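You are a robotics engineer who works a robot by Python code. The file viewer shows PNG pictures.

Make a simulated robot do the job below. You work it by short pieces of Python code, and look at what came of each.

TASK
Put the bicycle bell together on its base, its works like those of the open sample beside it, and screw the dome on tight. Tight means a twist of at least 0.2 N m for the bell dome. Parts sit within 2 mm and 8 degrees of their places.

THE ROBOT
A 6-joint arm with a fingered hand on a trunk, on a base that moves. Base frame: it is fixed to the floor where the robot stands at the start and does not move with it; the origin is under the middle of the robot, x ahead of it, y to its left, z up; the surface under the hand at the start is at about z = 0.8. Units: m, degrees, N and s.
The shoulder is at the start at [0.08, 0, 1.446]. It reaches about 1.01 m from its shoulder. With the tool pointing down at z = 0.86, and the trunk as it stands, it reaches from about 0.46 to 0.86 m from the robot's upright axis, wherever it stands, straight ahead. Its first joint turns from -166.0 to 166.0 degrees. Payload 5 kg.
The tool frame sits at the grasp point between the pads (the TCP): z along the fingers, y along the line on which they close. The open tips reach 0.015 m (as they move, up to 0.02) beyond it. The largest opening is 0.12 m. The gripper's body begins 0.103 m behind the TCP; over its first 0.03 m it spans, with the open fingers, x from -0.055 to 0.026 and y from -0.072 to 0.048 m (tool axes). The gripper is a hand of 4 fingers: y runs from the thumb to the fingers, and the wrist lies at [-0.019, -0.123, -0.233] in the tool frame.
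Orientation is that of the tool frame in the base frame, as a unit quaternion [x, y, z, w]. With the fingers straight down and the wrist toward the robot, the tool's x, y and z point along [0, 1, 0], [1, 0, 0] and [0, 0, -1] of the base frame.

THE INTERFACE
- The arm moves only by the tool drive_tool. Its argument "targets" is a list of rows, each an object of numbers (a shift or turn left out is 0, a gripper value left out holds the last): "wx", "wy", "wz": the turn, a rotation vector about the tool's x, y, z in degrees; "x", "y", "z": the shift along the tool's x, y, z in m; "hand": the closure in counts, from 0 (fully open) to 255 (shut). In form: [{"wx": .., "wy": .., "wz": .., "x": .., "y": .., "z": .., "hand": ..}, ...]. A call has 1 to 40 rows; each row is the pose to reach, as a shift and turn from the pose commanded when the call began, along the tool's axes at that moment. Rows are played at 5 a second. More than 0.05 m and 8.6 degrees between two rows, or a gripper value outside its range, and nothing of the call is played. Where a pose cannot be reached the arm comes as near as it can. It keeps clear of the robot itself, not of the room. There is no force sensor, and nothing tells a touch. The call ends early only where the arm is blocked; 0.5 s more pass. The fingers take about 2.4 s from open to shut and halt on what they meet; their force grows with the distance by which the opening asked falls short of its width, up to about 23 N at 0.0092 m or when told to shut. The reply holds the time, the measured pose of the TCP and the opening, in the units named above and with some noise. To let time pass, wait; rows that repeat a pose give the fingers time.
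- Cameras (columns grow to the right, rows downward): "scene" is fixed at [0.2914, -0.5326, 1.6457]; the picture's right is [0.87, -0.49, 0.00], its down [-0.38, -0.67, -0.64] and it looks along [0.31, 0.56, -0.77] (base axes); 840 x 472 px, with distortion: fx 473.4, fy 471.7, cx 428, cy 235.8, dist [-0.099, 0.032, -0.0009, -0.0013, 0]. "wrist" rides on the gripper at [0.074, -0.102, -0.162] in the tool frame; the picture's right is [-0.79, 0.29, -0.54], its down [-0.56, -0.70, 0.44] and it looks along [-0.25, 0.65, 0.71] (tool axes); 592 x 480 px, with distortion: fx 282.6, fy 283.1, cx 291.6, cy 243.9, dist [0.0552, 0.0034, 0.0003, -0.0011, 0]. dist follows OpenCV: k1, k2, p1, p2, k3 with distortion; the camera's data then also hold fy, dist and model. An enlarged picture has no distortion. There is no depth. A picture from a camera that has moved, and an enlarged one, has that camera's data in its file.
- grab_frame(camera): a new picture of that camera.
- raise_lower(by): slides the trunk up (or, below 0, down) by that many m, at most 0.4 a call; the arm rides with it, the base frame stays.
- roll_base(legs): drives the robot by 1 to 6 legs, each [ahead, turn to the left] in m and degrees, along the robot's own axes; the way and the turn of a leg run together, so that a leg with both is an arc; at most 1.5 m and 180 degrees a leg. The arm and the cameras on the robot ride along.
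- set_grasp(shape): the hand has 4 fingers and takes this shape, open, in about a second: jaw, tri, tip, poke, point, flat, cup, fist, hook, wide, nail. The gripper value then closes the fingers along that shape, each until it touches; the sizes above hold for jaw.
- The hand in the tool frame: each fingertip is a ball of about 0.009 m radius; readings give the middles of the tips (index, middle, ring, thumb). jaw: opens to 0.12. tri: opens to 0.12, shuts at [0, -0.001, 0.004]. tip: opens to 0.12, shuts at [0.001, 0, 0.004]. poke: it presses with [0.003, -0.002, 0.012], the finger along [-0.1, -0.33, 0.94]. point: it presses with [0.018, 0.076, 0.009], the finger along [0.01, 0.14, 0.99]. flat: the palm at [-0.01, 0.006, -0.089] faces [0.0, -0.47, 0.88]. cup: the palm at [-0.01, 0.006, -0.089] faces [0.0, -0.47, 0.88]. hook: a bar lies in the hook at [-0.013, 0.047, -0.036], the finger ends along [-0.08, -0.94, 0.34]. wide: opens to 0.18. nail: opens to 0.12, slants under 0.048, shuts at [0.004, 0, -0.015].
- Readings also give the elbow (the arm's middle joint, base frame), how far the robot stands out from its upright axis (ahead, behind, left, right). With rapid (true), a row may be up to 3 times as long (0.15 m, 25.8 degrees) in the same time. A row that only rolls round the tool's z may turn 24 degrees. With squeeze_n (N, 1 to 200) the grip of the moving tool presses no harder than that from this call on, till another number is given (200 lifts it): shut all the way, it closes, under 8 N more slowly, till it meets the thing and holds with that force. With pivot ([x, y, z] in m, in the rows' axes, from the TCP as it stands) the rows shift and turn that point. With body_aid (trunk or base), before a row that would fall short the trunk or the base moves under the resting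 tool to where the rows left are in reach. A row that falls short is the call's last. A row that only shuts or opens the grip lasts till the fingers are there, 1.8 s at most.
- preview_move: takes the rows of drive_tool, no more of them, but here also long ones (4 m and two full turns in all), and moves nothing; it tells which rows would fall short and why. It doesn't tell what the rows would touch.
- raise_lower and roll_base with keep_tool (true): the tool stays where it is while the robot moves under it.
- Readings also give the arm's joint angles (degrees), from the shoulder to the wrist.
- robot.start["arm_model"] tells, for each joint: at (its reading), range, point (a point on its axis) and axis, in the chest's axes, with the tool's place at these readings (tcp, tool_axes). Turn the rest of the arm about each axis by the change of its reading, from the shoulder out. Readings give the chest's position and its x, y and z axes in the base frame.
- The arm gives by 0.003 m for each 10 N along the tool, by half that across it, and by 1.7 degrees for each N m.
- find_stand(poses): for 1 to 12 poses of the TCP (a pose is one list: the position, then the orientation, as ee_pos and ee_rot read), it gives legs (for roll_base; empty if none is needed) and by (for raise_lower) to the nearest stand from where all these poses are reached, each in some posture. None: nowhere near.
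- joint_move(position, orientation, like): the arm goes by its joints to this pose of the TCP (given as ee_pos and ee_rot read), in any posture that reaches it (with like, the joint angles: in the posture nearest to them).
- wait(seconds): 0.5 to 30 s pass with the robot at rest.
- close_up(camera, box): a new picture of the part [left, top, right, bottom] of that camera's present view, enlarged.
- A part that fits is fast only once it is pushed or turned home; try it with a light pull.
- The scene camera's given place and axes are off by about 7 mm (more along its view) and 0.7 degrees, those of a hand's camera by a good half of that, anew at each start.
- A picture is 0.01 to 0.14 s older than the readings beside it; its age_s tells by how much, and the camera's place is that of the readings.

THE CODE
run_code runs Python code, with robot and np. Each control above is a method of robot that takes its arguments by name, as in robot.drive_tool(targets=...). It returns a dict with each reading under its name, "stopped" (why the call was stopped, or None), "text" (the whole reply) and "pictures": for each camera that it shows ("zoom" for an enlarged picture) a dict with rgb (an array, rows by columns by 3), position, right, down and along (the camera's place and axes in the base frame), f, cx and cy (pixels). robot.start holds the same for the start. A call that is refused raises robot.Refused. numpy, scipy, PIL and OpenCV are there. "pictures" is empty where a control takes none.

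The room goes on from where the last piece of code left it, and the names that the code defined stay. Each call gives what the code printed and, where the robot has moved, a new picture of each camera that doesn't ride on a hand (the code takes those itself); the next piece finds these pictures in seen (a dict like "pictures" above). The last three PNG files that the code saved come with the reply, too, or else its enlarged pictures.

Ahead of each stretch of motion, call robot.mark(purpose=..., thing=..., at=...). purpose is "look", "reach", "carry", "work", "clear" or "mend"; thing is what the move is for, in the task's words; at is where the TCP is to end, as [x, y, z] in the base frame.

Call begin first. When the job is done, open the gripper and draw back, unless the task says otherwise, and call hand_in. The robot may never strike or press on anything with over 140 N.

Request:
begin()

```text
The code runs in /workdir/runs/start0.
clock: 0.0
ee_pos: [0.6817, 0.2149, 1.1318]
ee_rot: [0.707, 0.707, -0.001, 0.0]
opening: 0.1197
shape: jaw
fingertips: [[0.0089, 0.068, 0.004], [-0.014, 0.0691, 0.0051], [-0.0364, 0.0693, -0.0007], [-0.0003, -0.0685, 0.0017]]
joint angles: [-22.2, 34.9, 0.0, 104.1, -13.5, -103.7, 14.8]
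elbow: [0.3257, 0.0995, 1.134]
trunk travel left (down, up): [-0.725, 0.115]
robot x, y, heading: [0.0006, -0.0, -0.2]
stands out: [0.774, 0.296, 0.338, 0.338]
chest position: [0.0001, -0.0009, 1.4457]
chest axes: [[1.0, 0.0, -0.0001], [0.0, 1.0, -0.0001], [0.0001, 0.0001, 1.0]]
at 0 s; pictures: scene
```

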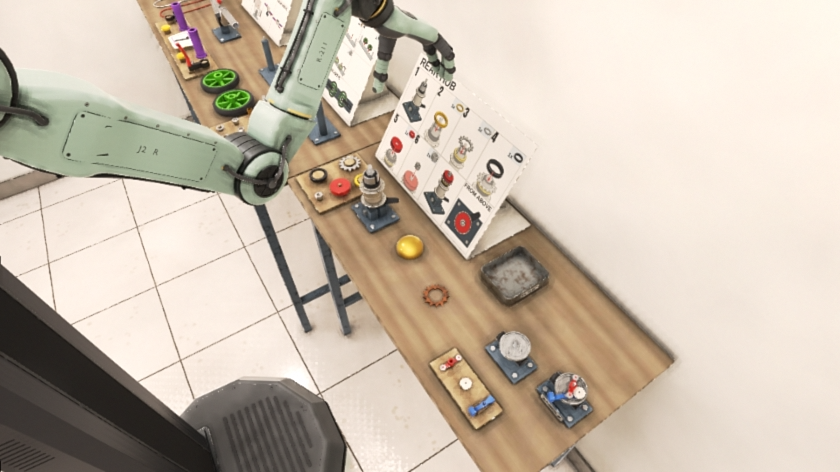

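```python
from PIL import Image
print(robot.start.keys())
print(robot.start['arm_model'])
def save(p,name): Image.fromarray(np.asarray(p['rgb']).astype('uint8')).save(name)
r=robot.close_up(camera='scene',box=[410,310,620,440]); save(r['pictures']['zoom'],'a.png'); print({k:v for k,v in r['pictures']['zoom'].items() if k!='rgb'})
r=robot.close_up(camera='scene',box=[370,210,570,330]); save(r['pictures']['zoom'],'b.png')
r=robot.grab_frame(camera='wrist'); save(r['pictures']['wrist'],'c.png'); print({k:v for k,v in r['pictures']['wrist'].items() if k!='rgb'})
```

```text
dict_keys(['stopped', 'text', 'clock', 'ee_pos', 'ee_rot', 'opening', 'shape', 'fingertips', 'joint angles', 'elbow', 'trunk travel left (down, up)', 'robot x, y, heading', 'stands out', 'chest position', 'chest axes', 'pictures', 'arm_model'])
{'at': [-22.18, 34.94, 0.0, 104.09, -13.5, -103.74, 14.8], 'range': [[-164.0, 164.0], [-66.0, 124.0], [0.0, 0.0], [2.0, 147.0], [-164.0, 164.0], [-115.0, 115.0], [-172.0, 172.0]], 'point': [[0.0798, -0.0001, 0.1051], [0.0799, -0.0001, 0.0001], [0.1446, 0.0263, -0.1], [0.3252, 0.0999, -0.3115], [0.4183, 0.1379, -0.2547], [0.5586, 0.1951, -0.0802], [0.6007, 0.1951, -0.1361]], 'axis': [[0.0001, 0.0001, -1.0], [0.3775, -0.926, 0.0], [0.0, 0.0, 0.0], [0.3775, -0.926, 0.0], [0.6072, 0.2475, 0.755], [0.2038, -0.967, 0.1531], [0.6017, 0.0004, -0.7987]], 'slides': [False, False, False, False, False, False, False], 'tcp': [0.6815, 0.2146, -0.3132], 'tool_axes': [[0.0001, 1.0, 0.0007], [1.0, -0.0001, -0.0001], [-0.0001, 0.0007, -1.0]]}
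{'position': array([ 0.2914, -0.5326,  1.6457]), 'right': array([ 0.873 , -0.4876,  0.    ]), 'down': array([-0.3763, -0.6736, -0.6361]), 'along': array([ 0.3102,  0.5554, -0.7716]), 'f': 1630.6, 'cx': 108.4, 'cy': -257.5, 'age_s': 0.075}
{'position': array([0.5803, 0.2875, 1.2945]), 'right': array([ 0.2875, -0.7895,  0.5421]), 'down': array([-0.7015, -0.559 , -0.4421]), 'along': array([ 0.6521, -0.2532, -0.7146]), 'f': 282.6, 'cx': 291.6, 'cy': 243.9, 'fy': 283.1, 'dist': array([ 0.0552,  0.0034,  0.0003, -0.0011,  0.    ]), 'model': 'radial', 'age_s': 0.024}
at 0 s; pictures: a.png, b.png, c.png
```

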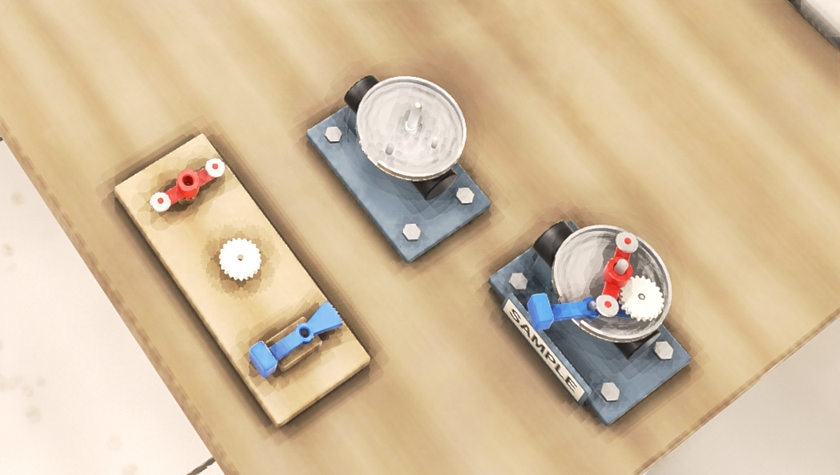

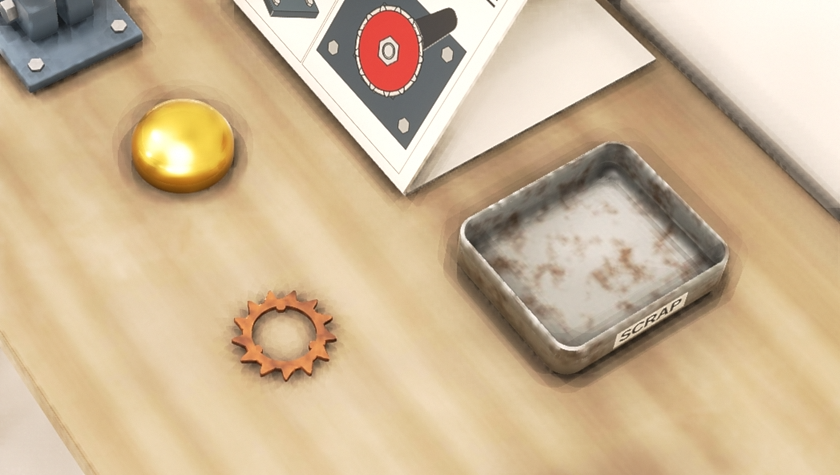

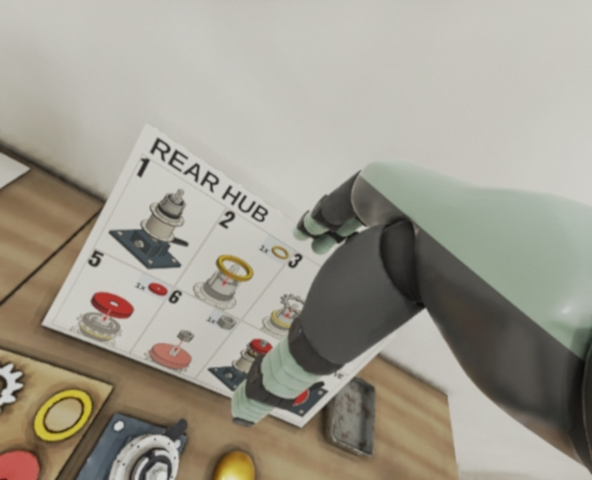

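```python
Z={}
for n,b in [('a',[528,362,608,422]),('b',[478,322,558,382]),('c',[425,342,515,432])]:
    r=robot.close_up(camera='scene',box=b); Z[n]=r['pictures']['zoom']; save(Z[n],n+'.png'); print({k:v for k,v in Z[n].items() if k!='rgb'},Z[n]['rgb'].shape)
```

```text
{'position': array([ 0.2914, -0.5326,  1.6457]), 'right': array([ 0.873 , -0.4876,  0.    ]), 'down': array([-0.3763, -0.6736, -0.6361]), 'along': array([ 0.3102,  0.5554, -0.7716]), 'f': 3480.9, 'cx': -635.6, 'cy': -943.3, 'age_s': 0.075} (475, 840, 3)
{'position': array([ 0.2914, -0.5326,  1.6457]), 'right': array([ 0.873 , -0.4876,  0.    ]), 'down': array([-0.3763, -0.6736, -0.6361]), 'along': array([ 0.3102,  0.5554, -0.7716]), 'f': 3593.3, 'cx': -273.9, 'cy': -660.6, 'age_s': 0.075} (475, 840, 3)
{'position': array([ 0.2914, -0.5326,  1.6457]), 'right': array([ 0.873 , -0.4876,  0.    ]), 'down': array([-0.3763, -0.6736, -0.6361]), 'along': array([ 0.3102,  0.5554, -0.7716]), 'f': 2388.9, 'cx': 202.8, 'cy': -541.0, 'age_s': 0.075} (475, 840, 3)
at 0 s; pictures: a.png, b.png, c.png
```

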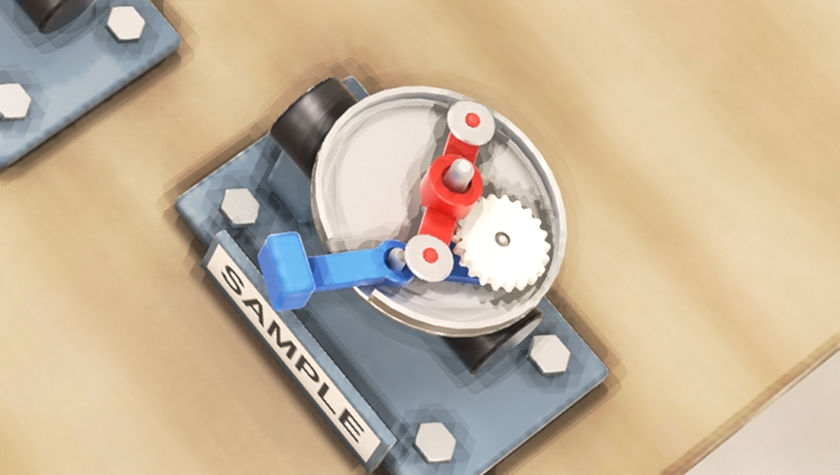

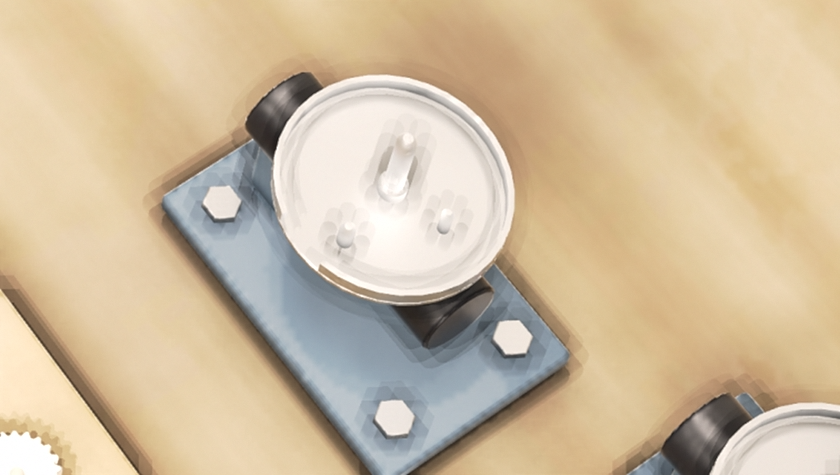

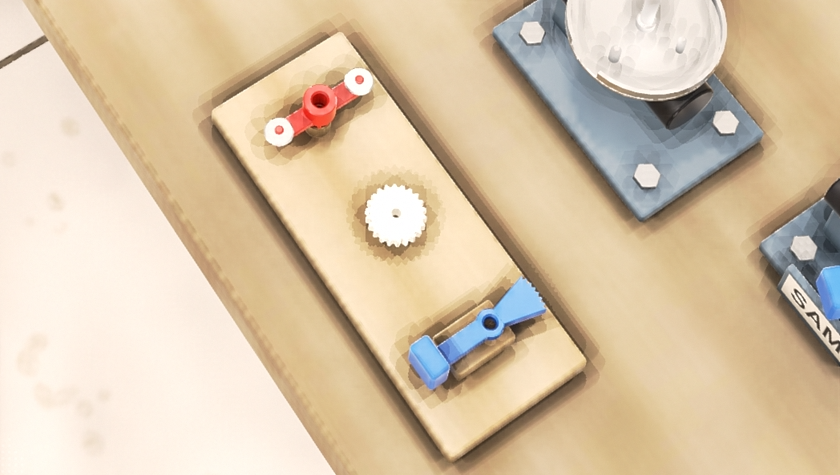

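```python
import cv2
def ray(p,u,v):
    if 'dist' in p and p.get('dist') is not None:
        K=np.array([[p['f'],0,p['cx']],[0,p.get('fy',p['f']),p['cy']],[0,0,1]])
        x,y=cv2.undistortPoints(np.array([[[u,v]]],float),K,np.array(p['dist'],float))[0,0]
    else: x,y=(u-p['cx'])/p['f'],(v-p['cy'])/p['f']
    d=np.array(p['along'])+x*np.array(p['right'])+y*np.array(p['down'])
    return np.array(p['position'],float),d/np.linalg.norm(d)
def onz(p,u,v,z):
    o,d=ray(p,u,v); return o+d*(z-o[2])/d[2]
def proj(p,X):
    X=np.atleast_2d(X)-np.array(p['position']); c=np.stack([X@p['right'],X@p['down'],X@p['along']],1)
    if 'dist' in p and p.get('dist') is not None:
        K=np.array([[p['f'],0,p['cx']],[0,p.get('fy',p['f']),p['cy']],[0,0,1]])
        return cv2.projectPoints(c,np.zeros(3),np.zeros(3),K,np.array(p['dist'],float))[0][:,0]
    return np.stack([p['cx']+p['f']*c[:,0]/c[:,2],p['cy']+p['f']*c[:,1]/c[:,2]],1)
np.set_printoptions(precision=4,suppress=True,linewidth=150)
S=dict(Z)
for n,pts in [('a',[(462,168,.87),(503,239,.855),(397,258,.855),(240,207,.81),(435,442,.81),(549,354,.81),(285,268,.86)]),('b',[(405,140,.87),(393,187,.845),(345,240,.845),(444,228,.845),(222,203,.81),(394,418,.81),(512,338,.81)]),('c',[(319,100,.83),(396,214,.825),(490,322,.825),(428,360,.83),(212,112,.81),(342,33,.81),(585,362,.81),(450,455,.81)])]:
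    for u,v,z in pts: print(n,u,v,onz(S[n],u,v,z))
def zoom(cam,box,name=None,scale=1):
    p=robot.close_up(camera=cam,box=[int(b) for b in box])['pictures']['zoom']
    if name: 
        im=Image.fromarray(np.asarray(p['rgb']).astype('uint8'))
        if scale!=1: im=im.resize((int(im.width*scale),int(im.height*scale)),Image.BICUBIC)
        im.save(name)
    return p
S['lev']=zoom('scene',[461,388,505,420],'a.png')
S['red']=zoom('scene',[432,348,476,380],'b.png')
S['samp']=zoom('scene',[542,370,596,410],'c.png')
```

```text
a 462 168 [ 0.6617 -0.3841  0.87  ]
a 503 239 [ 0.666  -0.3988  0.855 ]
a 397 258 [ 0.6419 -0.3904  0.855 ]
a 240 207 [ 0.6365 -0.3537  0.81  ]
a 435 442 [ 0.6412 -0.4206  0.81  ]
a 549 354 [ 0.6784 -0.4179  0.81  ]
a 285 268 [ 0.6159 -0.3806  0.86  ]
b 405 140 [ 0.6237 -0.2666  0.87  ]
b 393 187 [ 0.6245 -0.2667  0.845 ]
b 345 240 [ 0.6064 -0.2724  0.845 ]
b 444 228 [ 0.6289 -0.2814  0.845 ]
b 222 203 [ 0.599  -0.2377  0.81  ]
b 394 418 [ 0.6035 -0.3046  0.81  ]
b 512 338 [ 0.6408 -0.3021  0.81  ]
c 319 100 [ 0.5093 -0.2288  0.83  ]
c 396 214 [ 0.5124 -0.2769  0.825 ]
c 490 322 [ 0.5202 -0.3249  0.825 ]
c 428 360 [ 0.4935 -0.3267  0.83  ]
c 212 112 [ 0.4776 -0.2061  0.81  ]
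c 342 33 [ 0.5361 -0.2025  0.81  ]
c 585 362 [ 0.5454 -0.3486  0.81  ]
c 450 455 [ 0.4878 -0.352   0.81  ]
at 0 s; pictures: a.png, b.png, c.png
```

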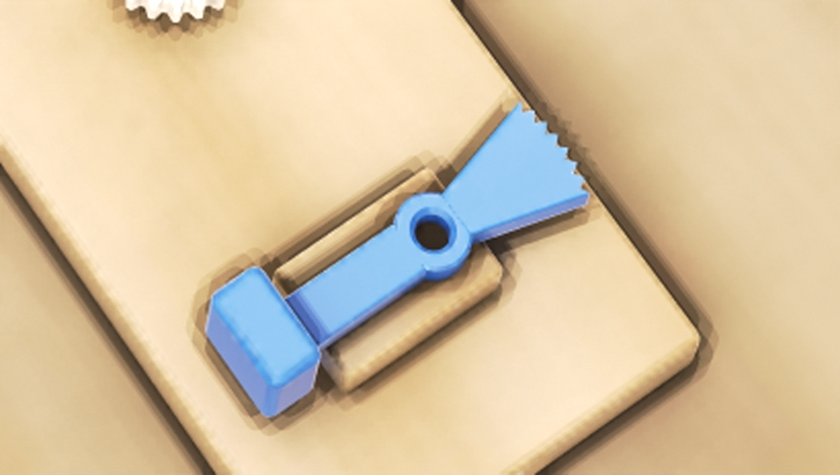

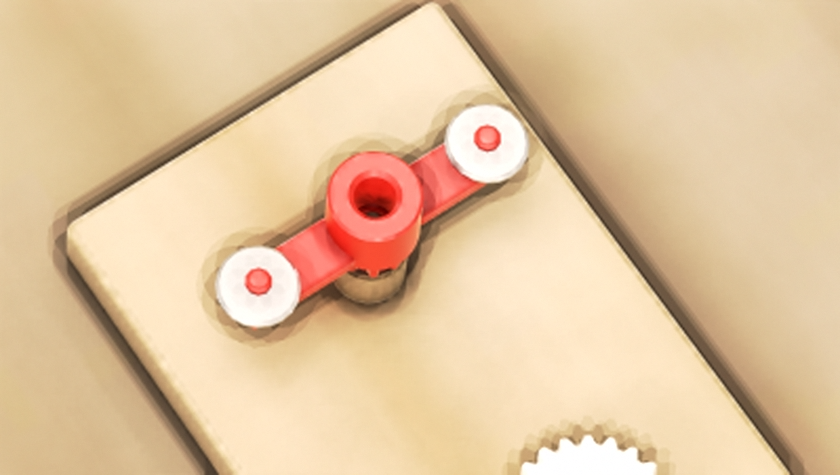

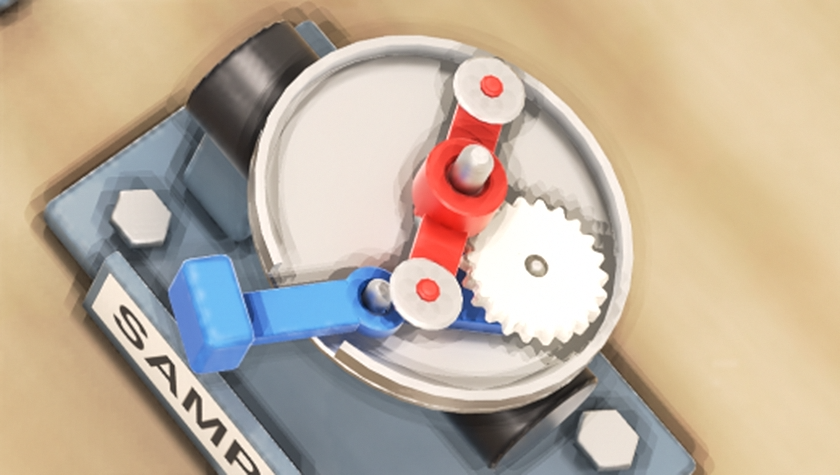

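```python
S['dome']=zoom('scene',[385,228,437,266],'a.png')
S['gear']=zoom('scene',[446,370,486,398],'b.png')
S['base']=zoom('scene',[488,326,542,368],'c.png')
print(onz(S['dome'],420,237,0.815))
for i in range(3):
    r=robot.grab_frame(camera='wrist'); print(r['text']); print(r['pictures']['wrist']['position'])
```

```text
[0.5764 0.0554 0.815 ]
taken
[0.5803 0.2875 1.2945]
taken
[0.5803 0.2875 1.2945]
taken
[0.5803 0.2875 1.2945]
at 0 s; pictures: a.png, b.png, c.png
```

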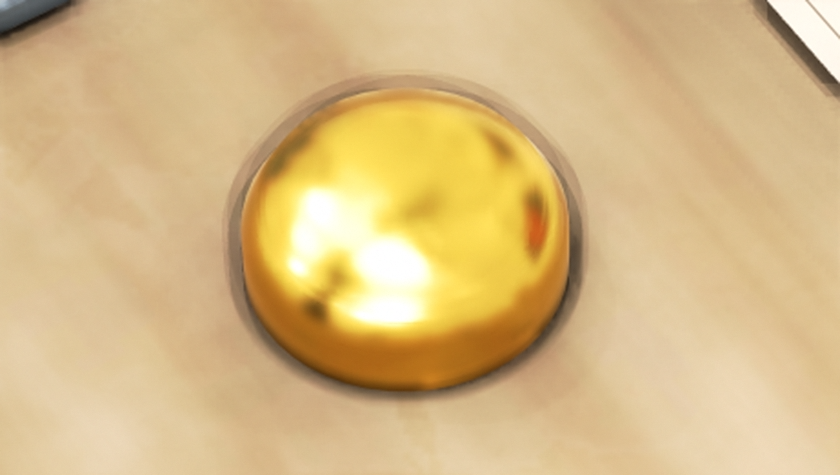

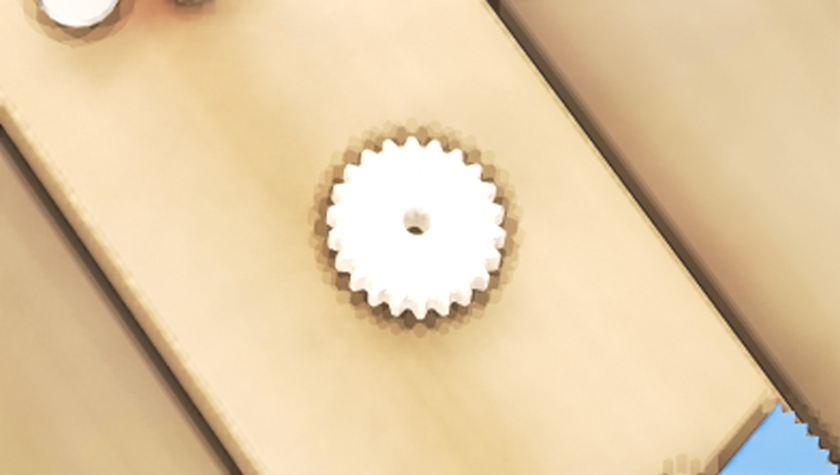

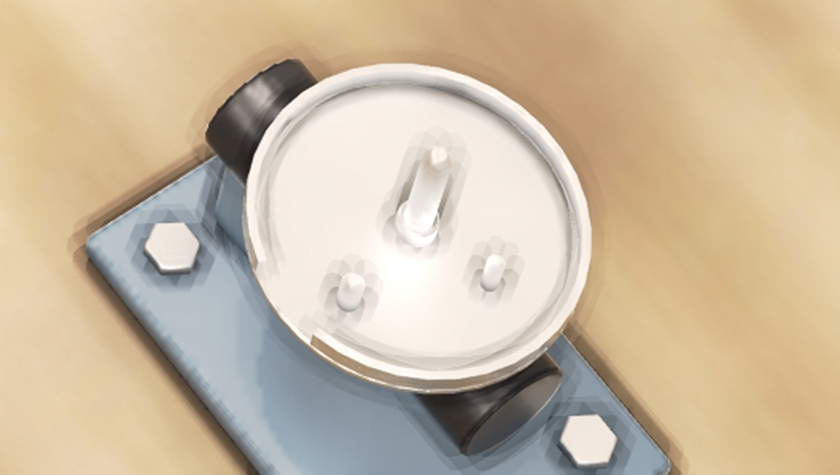

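```python
from scipy.spatial.transform import Rotation as Rot, Slerp
R0=np.array([[0,1,0],[1,0,0],[0,0,-1.]]).T
def Ryaw(a): return Rot.from_euler('z',a,degrees=True).as_matrix()@R0
def yaw_of(R): return np.degrees(np.arctan2(R[1,1],R[0,1]))
last=robot.start
cmd=[np.array(last['ee_pos']),Rot.from_quat(last['ee_rot']).as_matrix()]
def row(p,R,hand=None):
    s=cmd[1].T@(np.array(p)-cmd[0]); w=Rot.from_matrix(cmd[1].T@R).as_rotvec(degrees=True)
    d=dict(x=float(s[0]),y=float(s[1]),z=float(s[2]),wx=float(w[0]),wy=float(w[1]),wz=float(w[2]))
    if hand is not None: d['hand']=float(hand)
    return d
def prev(poses):
    r=robot.preview_move(targets=[row(p,R) for p,R in poses]); print(r['text']); return r
prev([((.55,-.15,1.0),Ryaw(-45)),((.494,-.327,.9),Ryaw(-90)),((.494,-.327,.83),Ryaw(-90)),((.58,-.262,.9),Ryaw(-112)),((.58,-.262,.85),Ryaw(-112))])
for y in [-140,-120,-90,-60,0,30,60,90,120]:
    print(y,end=' '); prev([((.624,-.267,.95),Ryaw(-20)),((.624,-.267,.86),Ryaw(y))])
```

```text
every row is in reach
fingertips at the last pose, as now bent (base frame): [[0.562, -0.328, 0.845], [0.541, -0.32, 0.844], [0.521, -0.312, 0.849], [0.606, -0.198, 0.848]]
-140 every row is in reach
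fingertips at the last pose, as now bent (base frame): [[0.577, -0.316, 0.855], [0.562, -0.3, 0.854], [0.548, -0.283, 0.859], [0.677, -0.222, 0.858]]
-120 every row is in reach
fingertips at the last pose, as now bent (base frame): [[0.597, -0.329, 0.855], [0.578, -0.319, 0.854], [0.559, -0.308, 0.859], [0.659, -0.207, 0.858]]
-90 every row is in reach
fingertips at the last pose, as now bent (base frame): [[0.632, -0.335, 0.855], [0.61, -0.336, 0.854], [0.588, -0.336, 0.859], [0.624, -0.198, 0.858]]
-60 every row is in reach
fingertips at the last pose, as now bent (base frame): [[0.665, -0.322, 0.856], [0.647, -0.333, 0.855], [0.627, -0.344, 0.859], [0.59, -0.207, 0.858]]
0 every row is in reach
fingertips at the last pose, as now bent (base frame): [[0.692, -0.259, 0.856], [0.693, -0.281, 0.855], [0.693, -0.303, 0.86], [0.555, -0.267, 0.858]]
30 every row is in reach
fingertips at the last pose, as now bent (base frame): [[0.679, -0.226, 0.856], [0.691, -0.244, 0.855], [0.702, -0.263, 0.86], [0.564, -0.301, 0.857]]
60 every row is in reach
fingertips at the last pose, as now bent (base frame): [[0.651, -0.204, 0.856], [0.671, -0.214, 0.855], [0.69, -0.225, 0.86], [0.59, -0.326, 0.857]]
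90 would fall short: row 2 (row 2: the arm is stretched; short by 0.008 m and 9.0 degrees; the last pose is in reach with the trunk moved by -0.05 m; with body_aid the robot looks for a place from which the rows are in reach)
fingertips at the last pose, as now bent (base frame): [[0.616, -0.199, 0.856], [0.638, -0.198, 0.855], [0.66, -0.198, 0.86], [0.624, -0.336, 0.857]]
120 would fall short: row 2 (row 2: the arm is stretched; short by 0.023 m and 36.0 degrees; the last pose is in reach with the trunk moved by -0.15 m; with body_aid the robot looks for a place from which the rows are in reach)
fingertips at the last pose, as now bent (base frame): [[0.583, -0.212, 0.856], [0.602, -0.2, 0.855], [0.621, -0.189, 0.86], [0.659, -0.326, 0.858]]
at 0 s; pictures: scene
```

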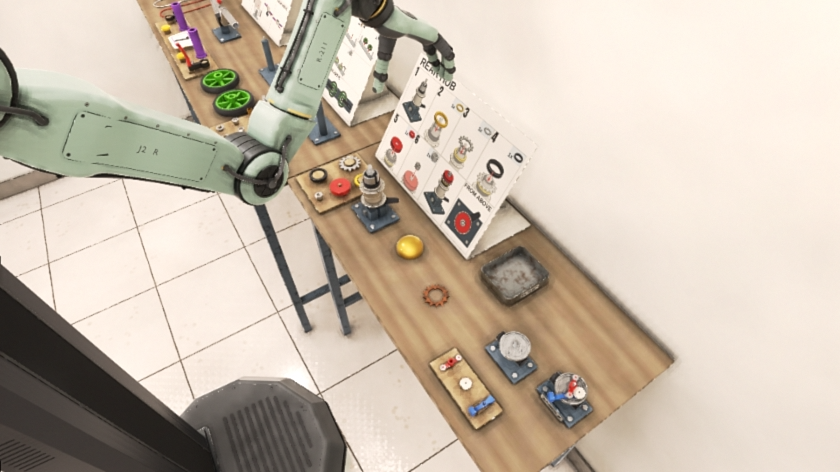

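```python
w0=robot.grab_frame(camera='wrist')['pictures']['wrist']
Rt=cmd[1]; 
camT=Rt.T@(w0['position']-cmd[0]); camR=Rt.T@np.stack([w0['right'],w0['down'],w0['along']],1)
print(camT,camR)
def wcam(p,R):
    C=R@camR
    return dict(position=np.array(p)+R@camT,right=C[:,0],down=C[:,1],along=C[:,2],f=282.6,fy=283.1,cx=291.6,cy=243.9,dist=w0['dist'])
P=dict(base=(.624,-.267,.85),samp=(.662,-.384,.85),lev=(.52,-.325,.825),pad=(.4935,-.327,.83),gear=(.512,-.277,.825),red=(.509,-.229,.83),dome=(.576,.055,.81))
for p,y in [((.62,.05,1.03),-25),((.58,-.1,.98),-50),((.56,-.18,.95),-65),((.53,-.25,.93),-80),((.494,-.327,.9),-90),((.494,-.327,.84),-90),((.58,-.262,.89),-112)]:
    c=wcam(p,Ryaw(y)); print(p,y,{k:(tuple(proj(c,v)[0].round().astype(int).tolist()),round(float(np.linalg.norm(v-c['position'])),2)) for k,v in P.items()})
```

```text
[ 0.0724 -0.1016 -0.1627] [[-0.7903 -0.5584 -0.2522]
 [ 0.2867 -0.7009  0.6531]
 [-0.5414  0.4439  0.714 ]]
(0.62, 0.05, 1.03) -25 {'base': ((388, 352), 0.55), 'samp': ((423, 333), 0.65), 'lev': ((416, 422), 0.61), 'pad': ((425, 443), 0.61), 'gear': ((399, 431), 0.57), 'red': ((381, 437), 0.53), 'dome': ((186, 397), 0.4)}
(0.58, -0.1, 0.98) -50 {'base': ((313, 265), 0.42), 'samp': ((348, 231), 0.51), 'lev': ((357, 322), 0.47), 'pad': ((369, 337), 0.48), 'gear': ((341, 339), 0.44), 'red': ((322, 356), 0.41), 'dome': ((5, 451), 0.33)}
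(0.56, -0.18, 0.95) -65 {'base': ((256, 244), 0.34), 'samp': ((295, 192), 0.43), 'lev': ((321, 296), 0.4), 'pad': ((336, 310), 0.4), 'gear': ((305, 321), 0.37), 'red': ((285, 348), 0.34), 'dome': ((-327, 748), 0.32)}
(0.53, -0.25, 0.93) -80 {'base': ((173, 248), 0.28), 'samp': ((219, 165), 0.35), 'lev': ((275, 287), 0.33), 'pad': ((294, 299), 0.34), 'gear': ((259, 325), 0.31), 'red': ((237, 368), 0.29), 'dome': ((-3316, 4114), 0.34)}
(0.494, -0.327, 0.9) -90 {'base': ((23, 304), 0.22), 'samp': ((109, 156), 0.28), 'lev': ((218, 315), 0.26), 'pad': ((247, 327), 0.26), 'gear': ((197, 376), 0.25), 'red': ((163, 458), 0.24), 'dome': ((1233538536, -1667195341), 0.38)}
(0.494, -0.327, 0.84) -90 {'base': ((6, 260), 0.17), 'samp': ((116, 93), 0.24), 'lev': ((248, 293), 0.21), 'pad': ((282, 307), 0.21), 'gear': ((228, 364), 0.19), 'red': ((193, 467), 0.18), 'dome': ((13846, -19308), 0.34)}
(0.58, -0.262, 0.89) -112 {'base': ((210, 303), 0.22), 'samp': ((183, 168), 0.28), 'lev': ((302, 273), 0.31), 'pad': ((324, 274), 0.32), 'gear': ((311, 318), 0.3), 'red': ((321, 370), 0.29), 'dome': ((76, 2562), 0.37)}
at 0 s; pictures: none, as the robot has not moved
```

```python
hand_now=[0.0]
LOG=[]
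def meas(r=None):
    r=r or last; return np.array(r['ee_pos']),Rot.from_quat(r['ee_rot']).as_matrix()
def report(r):
    p,R=meas(r); e=Rot.from_matrix(R@cmd[1].T).as_rotvec(degrees=True)
    print('t',r['clock'],'stopped',r['stopped'],'pos',p,'yaw %.1f'%yaw_of(R),'err mm',((p-cmd[0])*1000).round(1),'rot err',e.round(2),'open',r['opening'])
def plan(wps,v=0.035,w=7.0,nmin=2,ease=True):
    ps=[cmd[0]]+[np.array(a[0],float) for a in wps]; Rs=[cmd[1]]+[a[1] for a in wps]
    L=[max(np.linalg.norm(ps[i+1]-ps[i])/v,np.degrees(Rot.from_matrix(Rs[i].T@Rs[i+1]).magnitude())/w,1e-4) for i in range(len(wps))]
    T=np.concatenate([[0],np.cumsum(L)]); n=max(nmin,int(np.ceil(T[-1]*(1.2 if ease else 1))))
    s=np.arange(1,n+1)/n
    if ease: s=0.6*s+0.4*(3*s**2-2*s**3)
    t=np.clip(s*T[-1],0,T[-1]); sl=Slerp(T,Rot.from_matrix(np.array(Rs)))
    return [(np.array([np.interp(x,T,[q[k] for q in ps]) for k in range(3)]),sl(x).as_matrix()) for x in t]
def play(poses,hands=None,**kw):
    global last
    rows=[row(p,R,None if hands is None else hands[i]) for i,(p,R) in enumerate(poses)]
    r=robot.drive_tool(targets=rows,**kw); last=r
    cmd[0],cmd[1]=np.array(poses[-1][0]),poses[-1][1]
    if hands is not None: hand_now[0]=hands[-1]
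    report(r)
    if r['stopped']: print(r['text'])
    LOG.append(r); return r
def go(wps,hand=None,v=0.035,w=7.0,nmin=2,ease=True,**kw):
    poses=plan(wps,v,w,nmin,ease); hands=None
    if hand is not None: hands=list(np.linspace(hand_now[0],hand,len(poses)+1)[1:].round())
    return play(poses,hands,**kw)
V={}
def shot(name,fn=None,scale=1.5):
    p=robot.grab_frame(camera='wrist')['pictures']['wrist']; p['tool']=meas(); p['tips']=np.array(last['fingertips']); V[name]=p
    if fn:
        im=Image.fromarray(np.asarray(p['rgb']).astype('uint8')); im.resize((int(im.width*scale),int(im.height*scale)),Image.BICUBIC).save(fn)
    return p
def wz(name,X,half,fn=None,scale=1):
    p=robot.grab_frame(camera='wrist')['pictures']['wrist']; u,v=proj(p,X)[0]
    hx,hy=half,half*480/592
    u=min(max(u,hx),592-hx); v=min(max(v,hy),480-hy)
    z=zoom('wrist',[u-hx,v-hy,u+hx,v+hy],fn,scale); z['tool']=meas(); V[name]=z; return z
robot.mark(purpose='reach',thing='lever',at=[0.494,-0.327,0.83])
last=robot.set_grasp(shape='tip'); print(last['text'])
r=go([((.58,-.10,.98),Ryaw(-50))],hand=120,v=0.04)
print(r['text'])
shot('w1','a.png'); wz('w1base',P['base'],50,'b.png'); wz('w1parts',P['gear'],60,'c.png');
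```

```text
clock: 0.9
ee_pos: [0.6816, 0.2149, 1.1319]
ee_rot: [0.707, 0.707, -0.001, 0.0]
opening: 0.1164
shape: tip
fingertips: [[0.0005, 0.0647, 0.0047], [-0.0122, -0.0042, -0.05], [-0.0327, -0.0082, -0.0631], [-0.0005, -0.0701, 0.0018]]
joint angles: [-22.2, 34.9, 0.0, 104.1, -13.5, -103.7, 14.8]
elbow: [0.3257, 0.0995, 1.134]
trunk travel left (down, up): [-0.725, 0.115]
robot x, y, heading: [0.0006, -0.0, -0.2]
stands out: [0.758, 0.296, 0.338, 0.338]
chest position: [0.0, -0.0009, 1.4457]
chest axes: [[1.0, 0.0, 0.0], [0.0, 1.0, -0.0001], [0.0, 0.0001, 1.0]]
t 3.6 stopped None pos [ 0.5804 -0.1002  0.9798] yaw -50.0 err mm [ 0.4 -0.2 -0.2] rot err [ 0.15 -0.07 -0.01] open 0.0691
clock: 3.6
ee_pos: [0.5804, -0.1002, 0.9798]
ee_rot: [0.94, 0.342, 0.001, -0.001]
opening: 0.0691
shape: tip
fingertips: [[0.0006, 0.0435, 0.0051], [-0.0117, -0.0042, -0.0556], [-0.0329, -0.0081, -0.0652], [0.0007, -0.0437, 0.0039]]
joint angles: [2.6, 9.6, 0.0, 115.1, -26.4, -96.9, 37.6]
elbow: [0.1874, -0.0068, 1.0486]
joints allow a turn about the tool's z of: [40.0, -120.0]
trunk travel left (down, up): [-0.725, 0.115]
robot x, y, heading: [0.0006, -0.0, -0.2]
stands out: [0.634, 0.296, 0.338, 0.338]
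chest position: [0.0, -0.0013, 1.4457]
chest axes: [[1.0, 0.0, 0.0], [0.0, 1.0, 0.0002], [0.0, -0.0002, 1.0]]
at 4 s; pictures: scene, a.png, b.png, c.png
```

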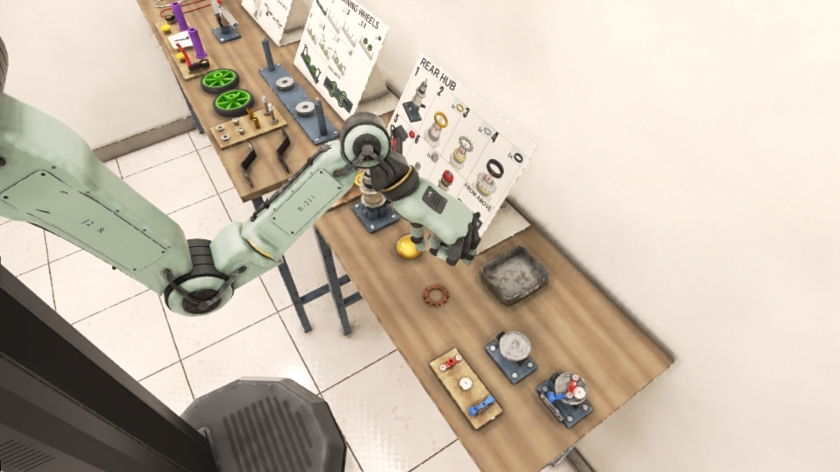

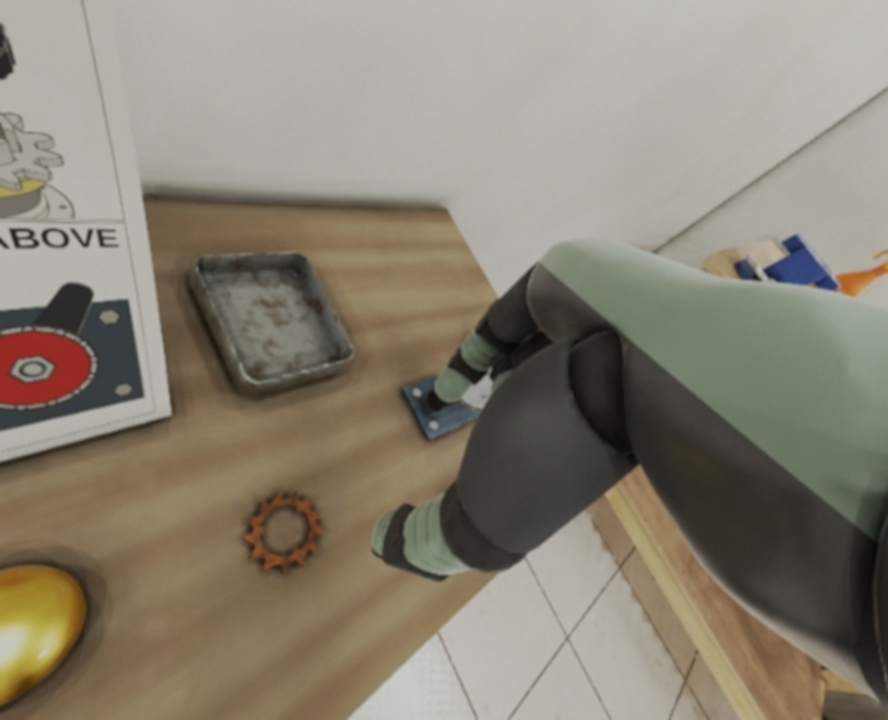

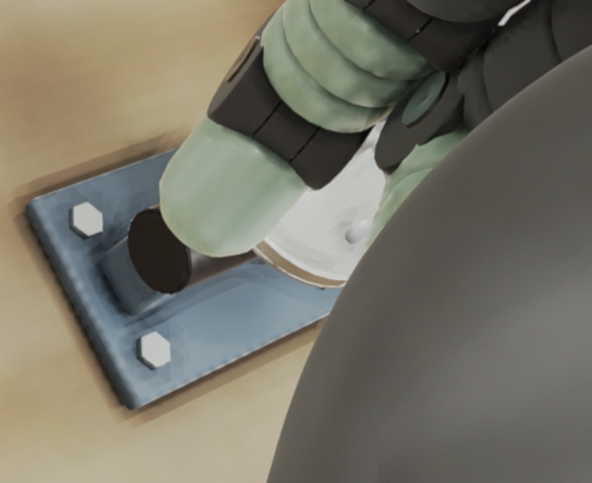

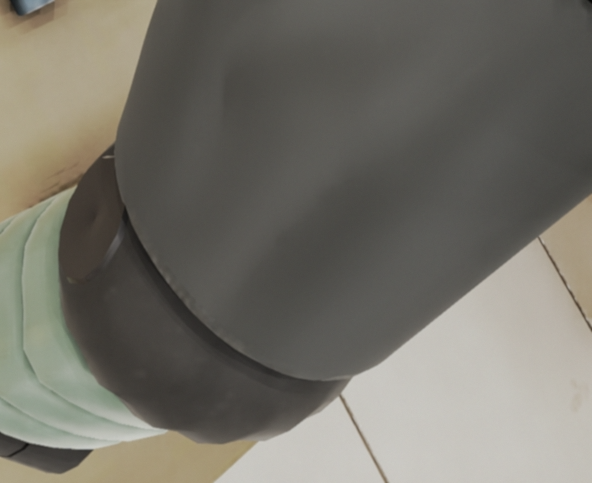

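```python
wz('w1dome',(.576,.055,.81),70); wz('w1spr',onz(seen['scene'],435,295,.8),45)
S['h1']=zoom('scene',[400,205,490,275]); S['h1']['tool']=meas(); S['h1']['tips']=np.array(last['fingertips'])
S['spr']=zoom('scene',[410,275,462,315])
r=go([((.53,-.25,.93),Ryaw(-82))],hand=160,v=0.04)
shot('w2','a.png'); wz('w2base',P['base'],55,'b.png',1.5); wz('w2samp',P['samp'],45,'c.png',1.5);
wz('w2lev',P['lev'],45);wz('w2gear',P['gear'],45);wz('w2red',P['red'],45);
S['h2']=zoom('scene',[410,290,530,380]); S['h2']['tool']=meas(); S['h2']['tips']=np.array(last['fingertips'])
```

```text
t 5.3 stopped None pos [ 0.5313 -0.2495  0.9315] yaw -82.2 err mm [1.3 0.5 1.5] rot err [ 0.59 -0.19 -0.2 ] open 0.0466
at 5 s; pictures: scene, a.png, b.png, c.png
```

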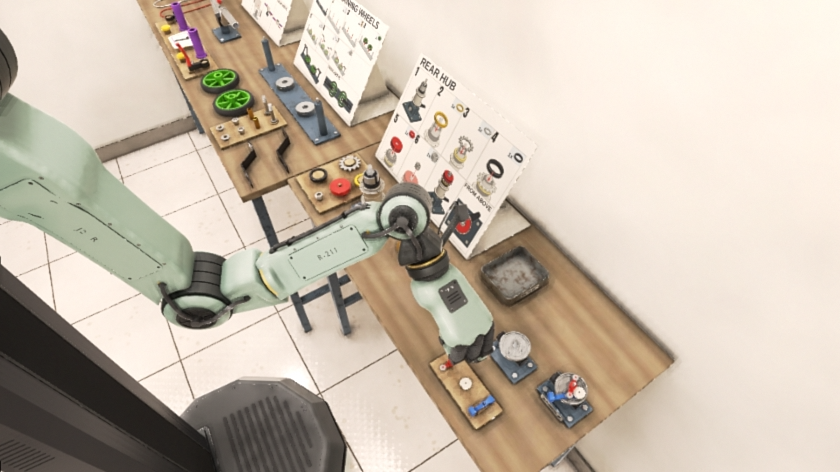

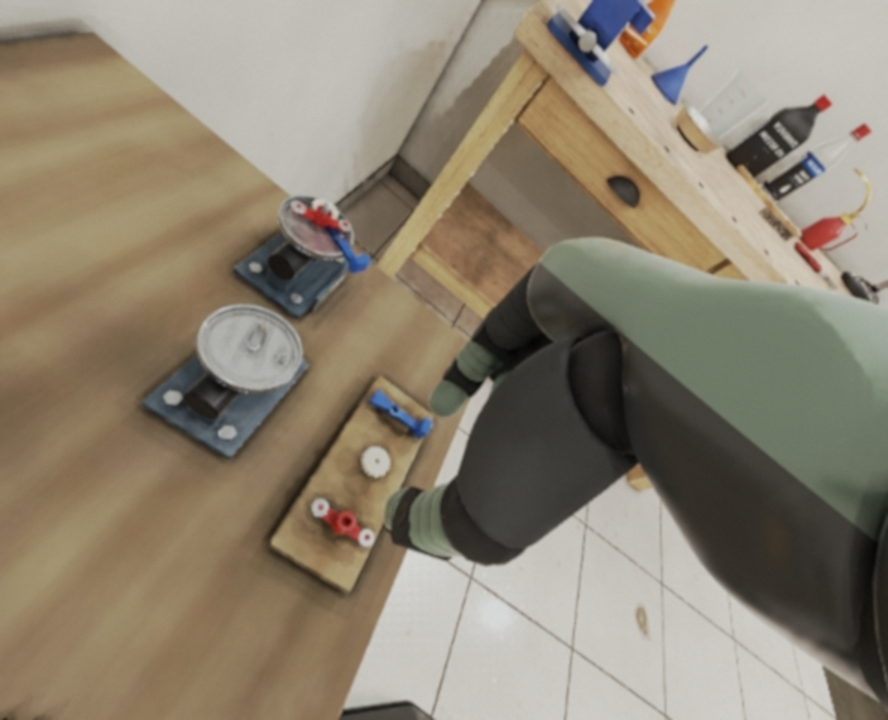

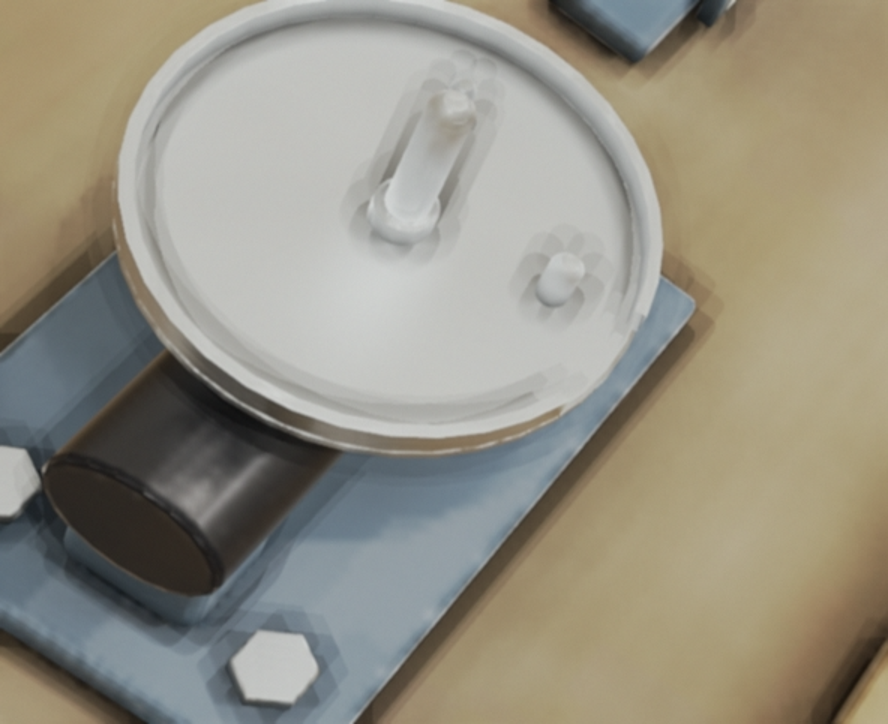

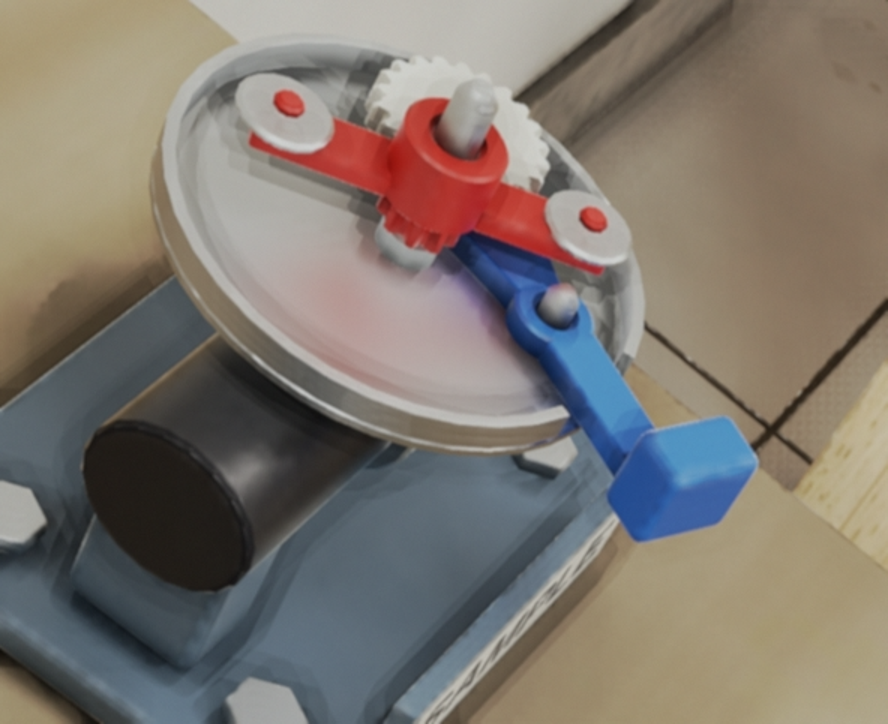

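```python
def show(p,fn,scale=1.5,pts=None,crop=None,gain=None):
    im=np.asarray(p['rgb']).astype('uint8').copy()
    if gain is not None: im=np.clip((im.astype(float)-gain[0])*255/(gain[1]-gain[0]),0,255).astype('uint8')
    im=cv2.resize(im,None,fx=scale,fy=scale,interpolation=cv2.INTER_CUBIC)
    if pts is not None:
        for X in pts:
            X=np.atleast_2d(X); uv=(proj(p,X)+0.5)*scale-0.5
            if len(uv)==1: cv2.drawMarker(im,tuple(int(round(a)) for a in uv[0]),(0,255,0),cv2.MARKER_CROSS,12,1)
            else: cv2.polylines(im,[(uv*16).round().astype(np.int32)],False,(255,0,255),1,cv2.LINE_AA,4)
    Image.fromarray(im).save(fn)
def toolof(p):
    C=np.stack([p['right'],p['down'],p['along']],1); R=Rot.from_matrix(C@camR.T).as_matrix(); return np.array(p['position'])-R@camT,R
for k in V: 
    t=toolof(V[k]); print(k,t[0],V[k]['tool'][0],Rot.from_matrix(t[1]@V[k]['tool'][1].T).as_rotvec(degrees=True).round(2),V[k]['f'],V[k]['cx'],V[k]['cy'],V[k]['rgb'].shape)
show(V['w2lev'],'a.png');show(V['w2gear'],'b.png');show(V['w2red'],'c.png')
```

```text
w1 [ 0.582  -0.1006  0.9798] [ 0.5804 -0.1002  0.9798] [-0.04  0.13  0.13] 282.6 291.6 243.9 (480, 592, 3)
w1base [ 0.582  -0.1006  0.9798] [ 0.5804 -0.1002  0.9798] [-0.04  0.13  0.13] 1677.9 169.4 113.7 (483, 592, 3)
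w1parts [ 0.582  -0.1006  0.9798] [ 0.5804 -0.1002  0.9798] [-0.04  0.13  0.13] 1405.6 52.4 -232.0 (483, 592, 3)
w1dome [ 0.582  -0.1006  0.9798] [ 0.5804 -0.1002  0.9798] [-0.04  0.13  0.13] 1244.8 1213.7 -503.1 (483, 592, 3)
w1spr [ 0.582  -0.1006  0.9798] [ 0.5804 -0.1002  0.9798] [-0.04  0.13  0.13] 1901.6 996.6 -622.8 (483, 592, 3)
w2 [ 0.5321 -0.2491  0.9298] [ 0.5313 -0.2495  0.9315] [-0.09  0.04  0.05] 282.6 291.6 243.9 (480, 592, 3)
w2base [ 0.5321 -0.2491  0.9298] [ 0.5313 -0.2495  0.9315] [-0.09  0.04  0.05] 1524.5 924.5 208.7 (483, 592, 3)
w2samp [ 0.5321 -0.2491  0.9298] [ 0.5313 -0.2495  0.9315] [-0.09  0.04  0.05] 1883.2 799.8 770.7 (483, 592, 3)
w2lev [ 0.5321 -0.2491  0.9298] [ 0.5313 -0.2495  0.9315] [-0.09  0.04  0.05] 1863.5 404.7 -24.9 (483, 592, 3)
w2gear [ 0.5321 -0.2491  0.9298] [ 0.5313 -0.2495  0.9315] [-0.09  0.04  0.05] 1868.4 496.7 -273.3 (483, 592, 3)
w2red [ 0.5321 -0.2491  0.9298] [ 0.5313 -0.2495  0.9315] [-0.09  0.04  0.05] 1879.8 627.8 -560.4 (483, 592, 3)
at 5 s; pictures: a.png, b.png, c.png
```

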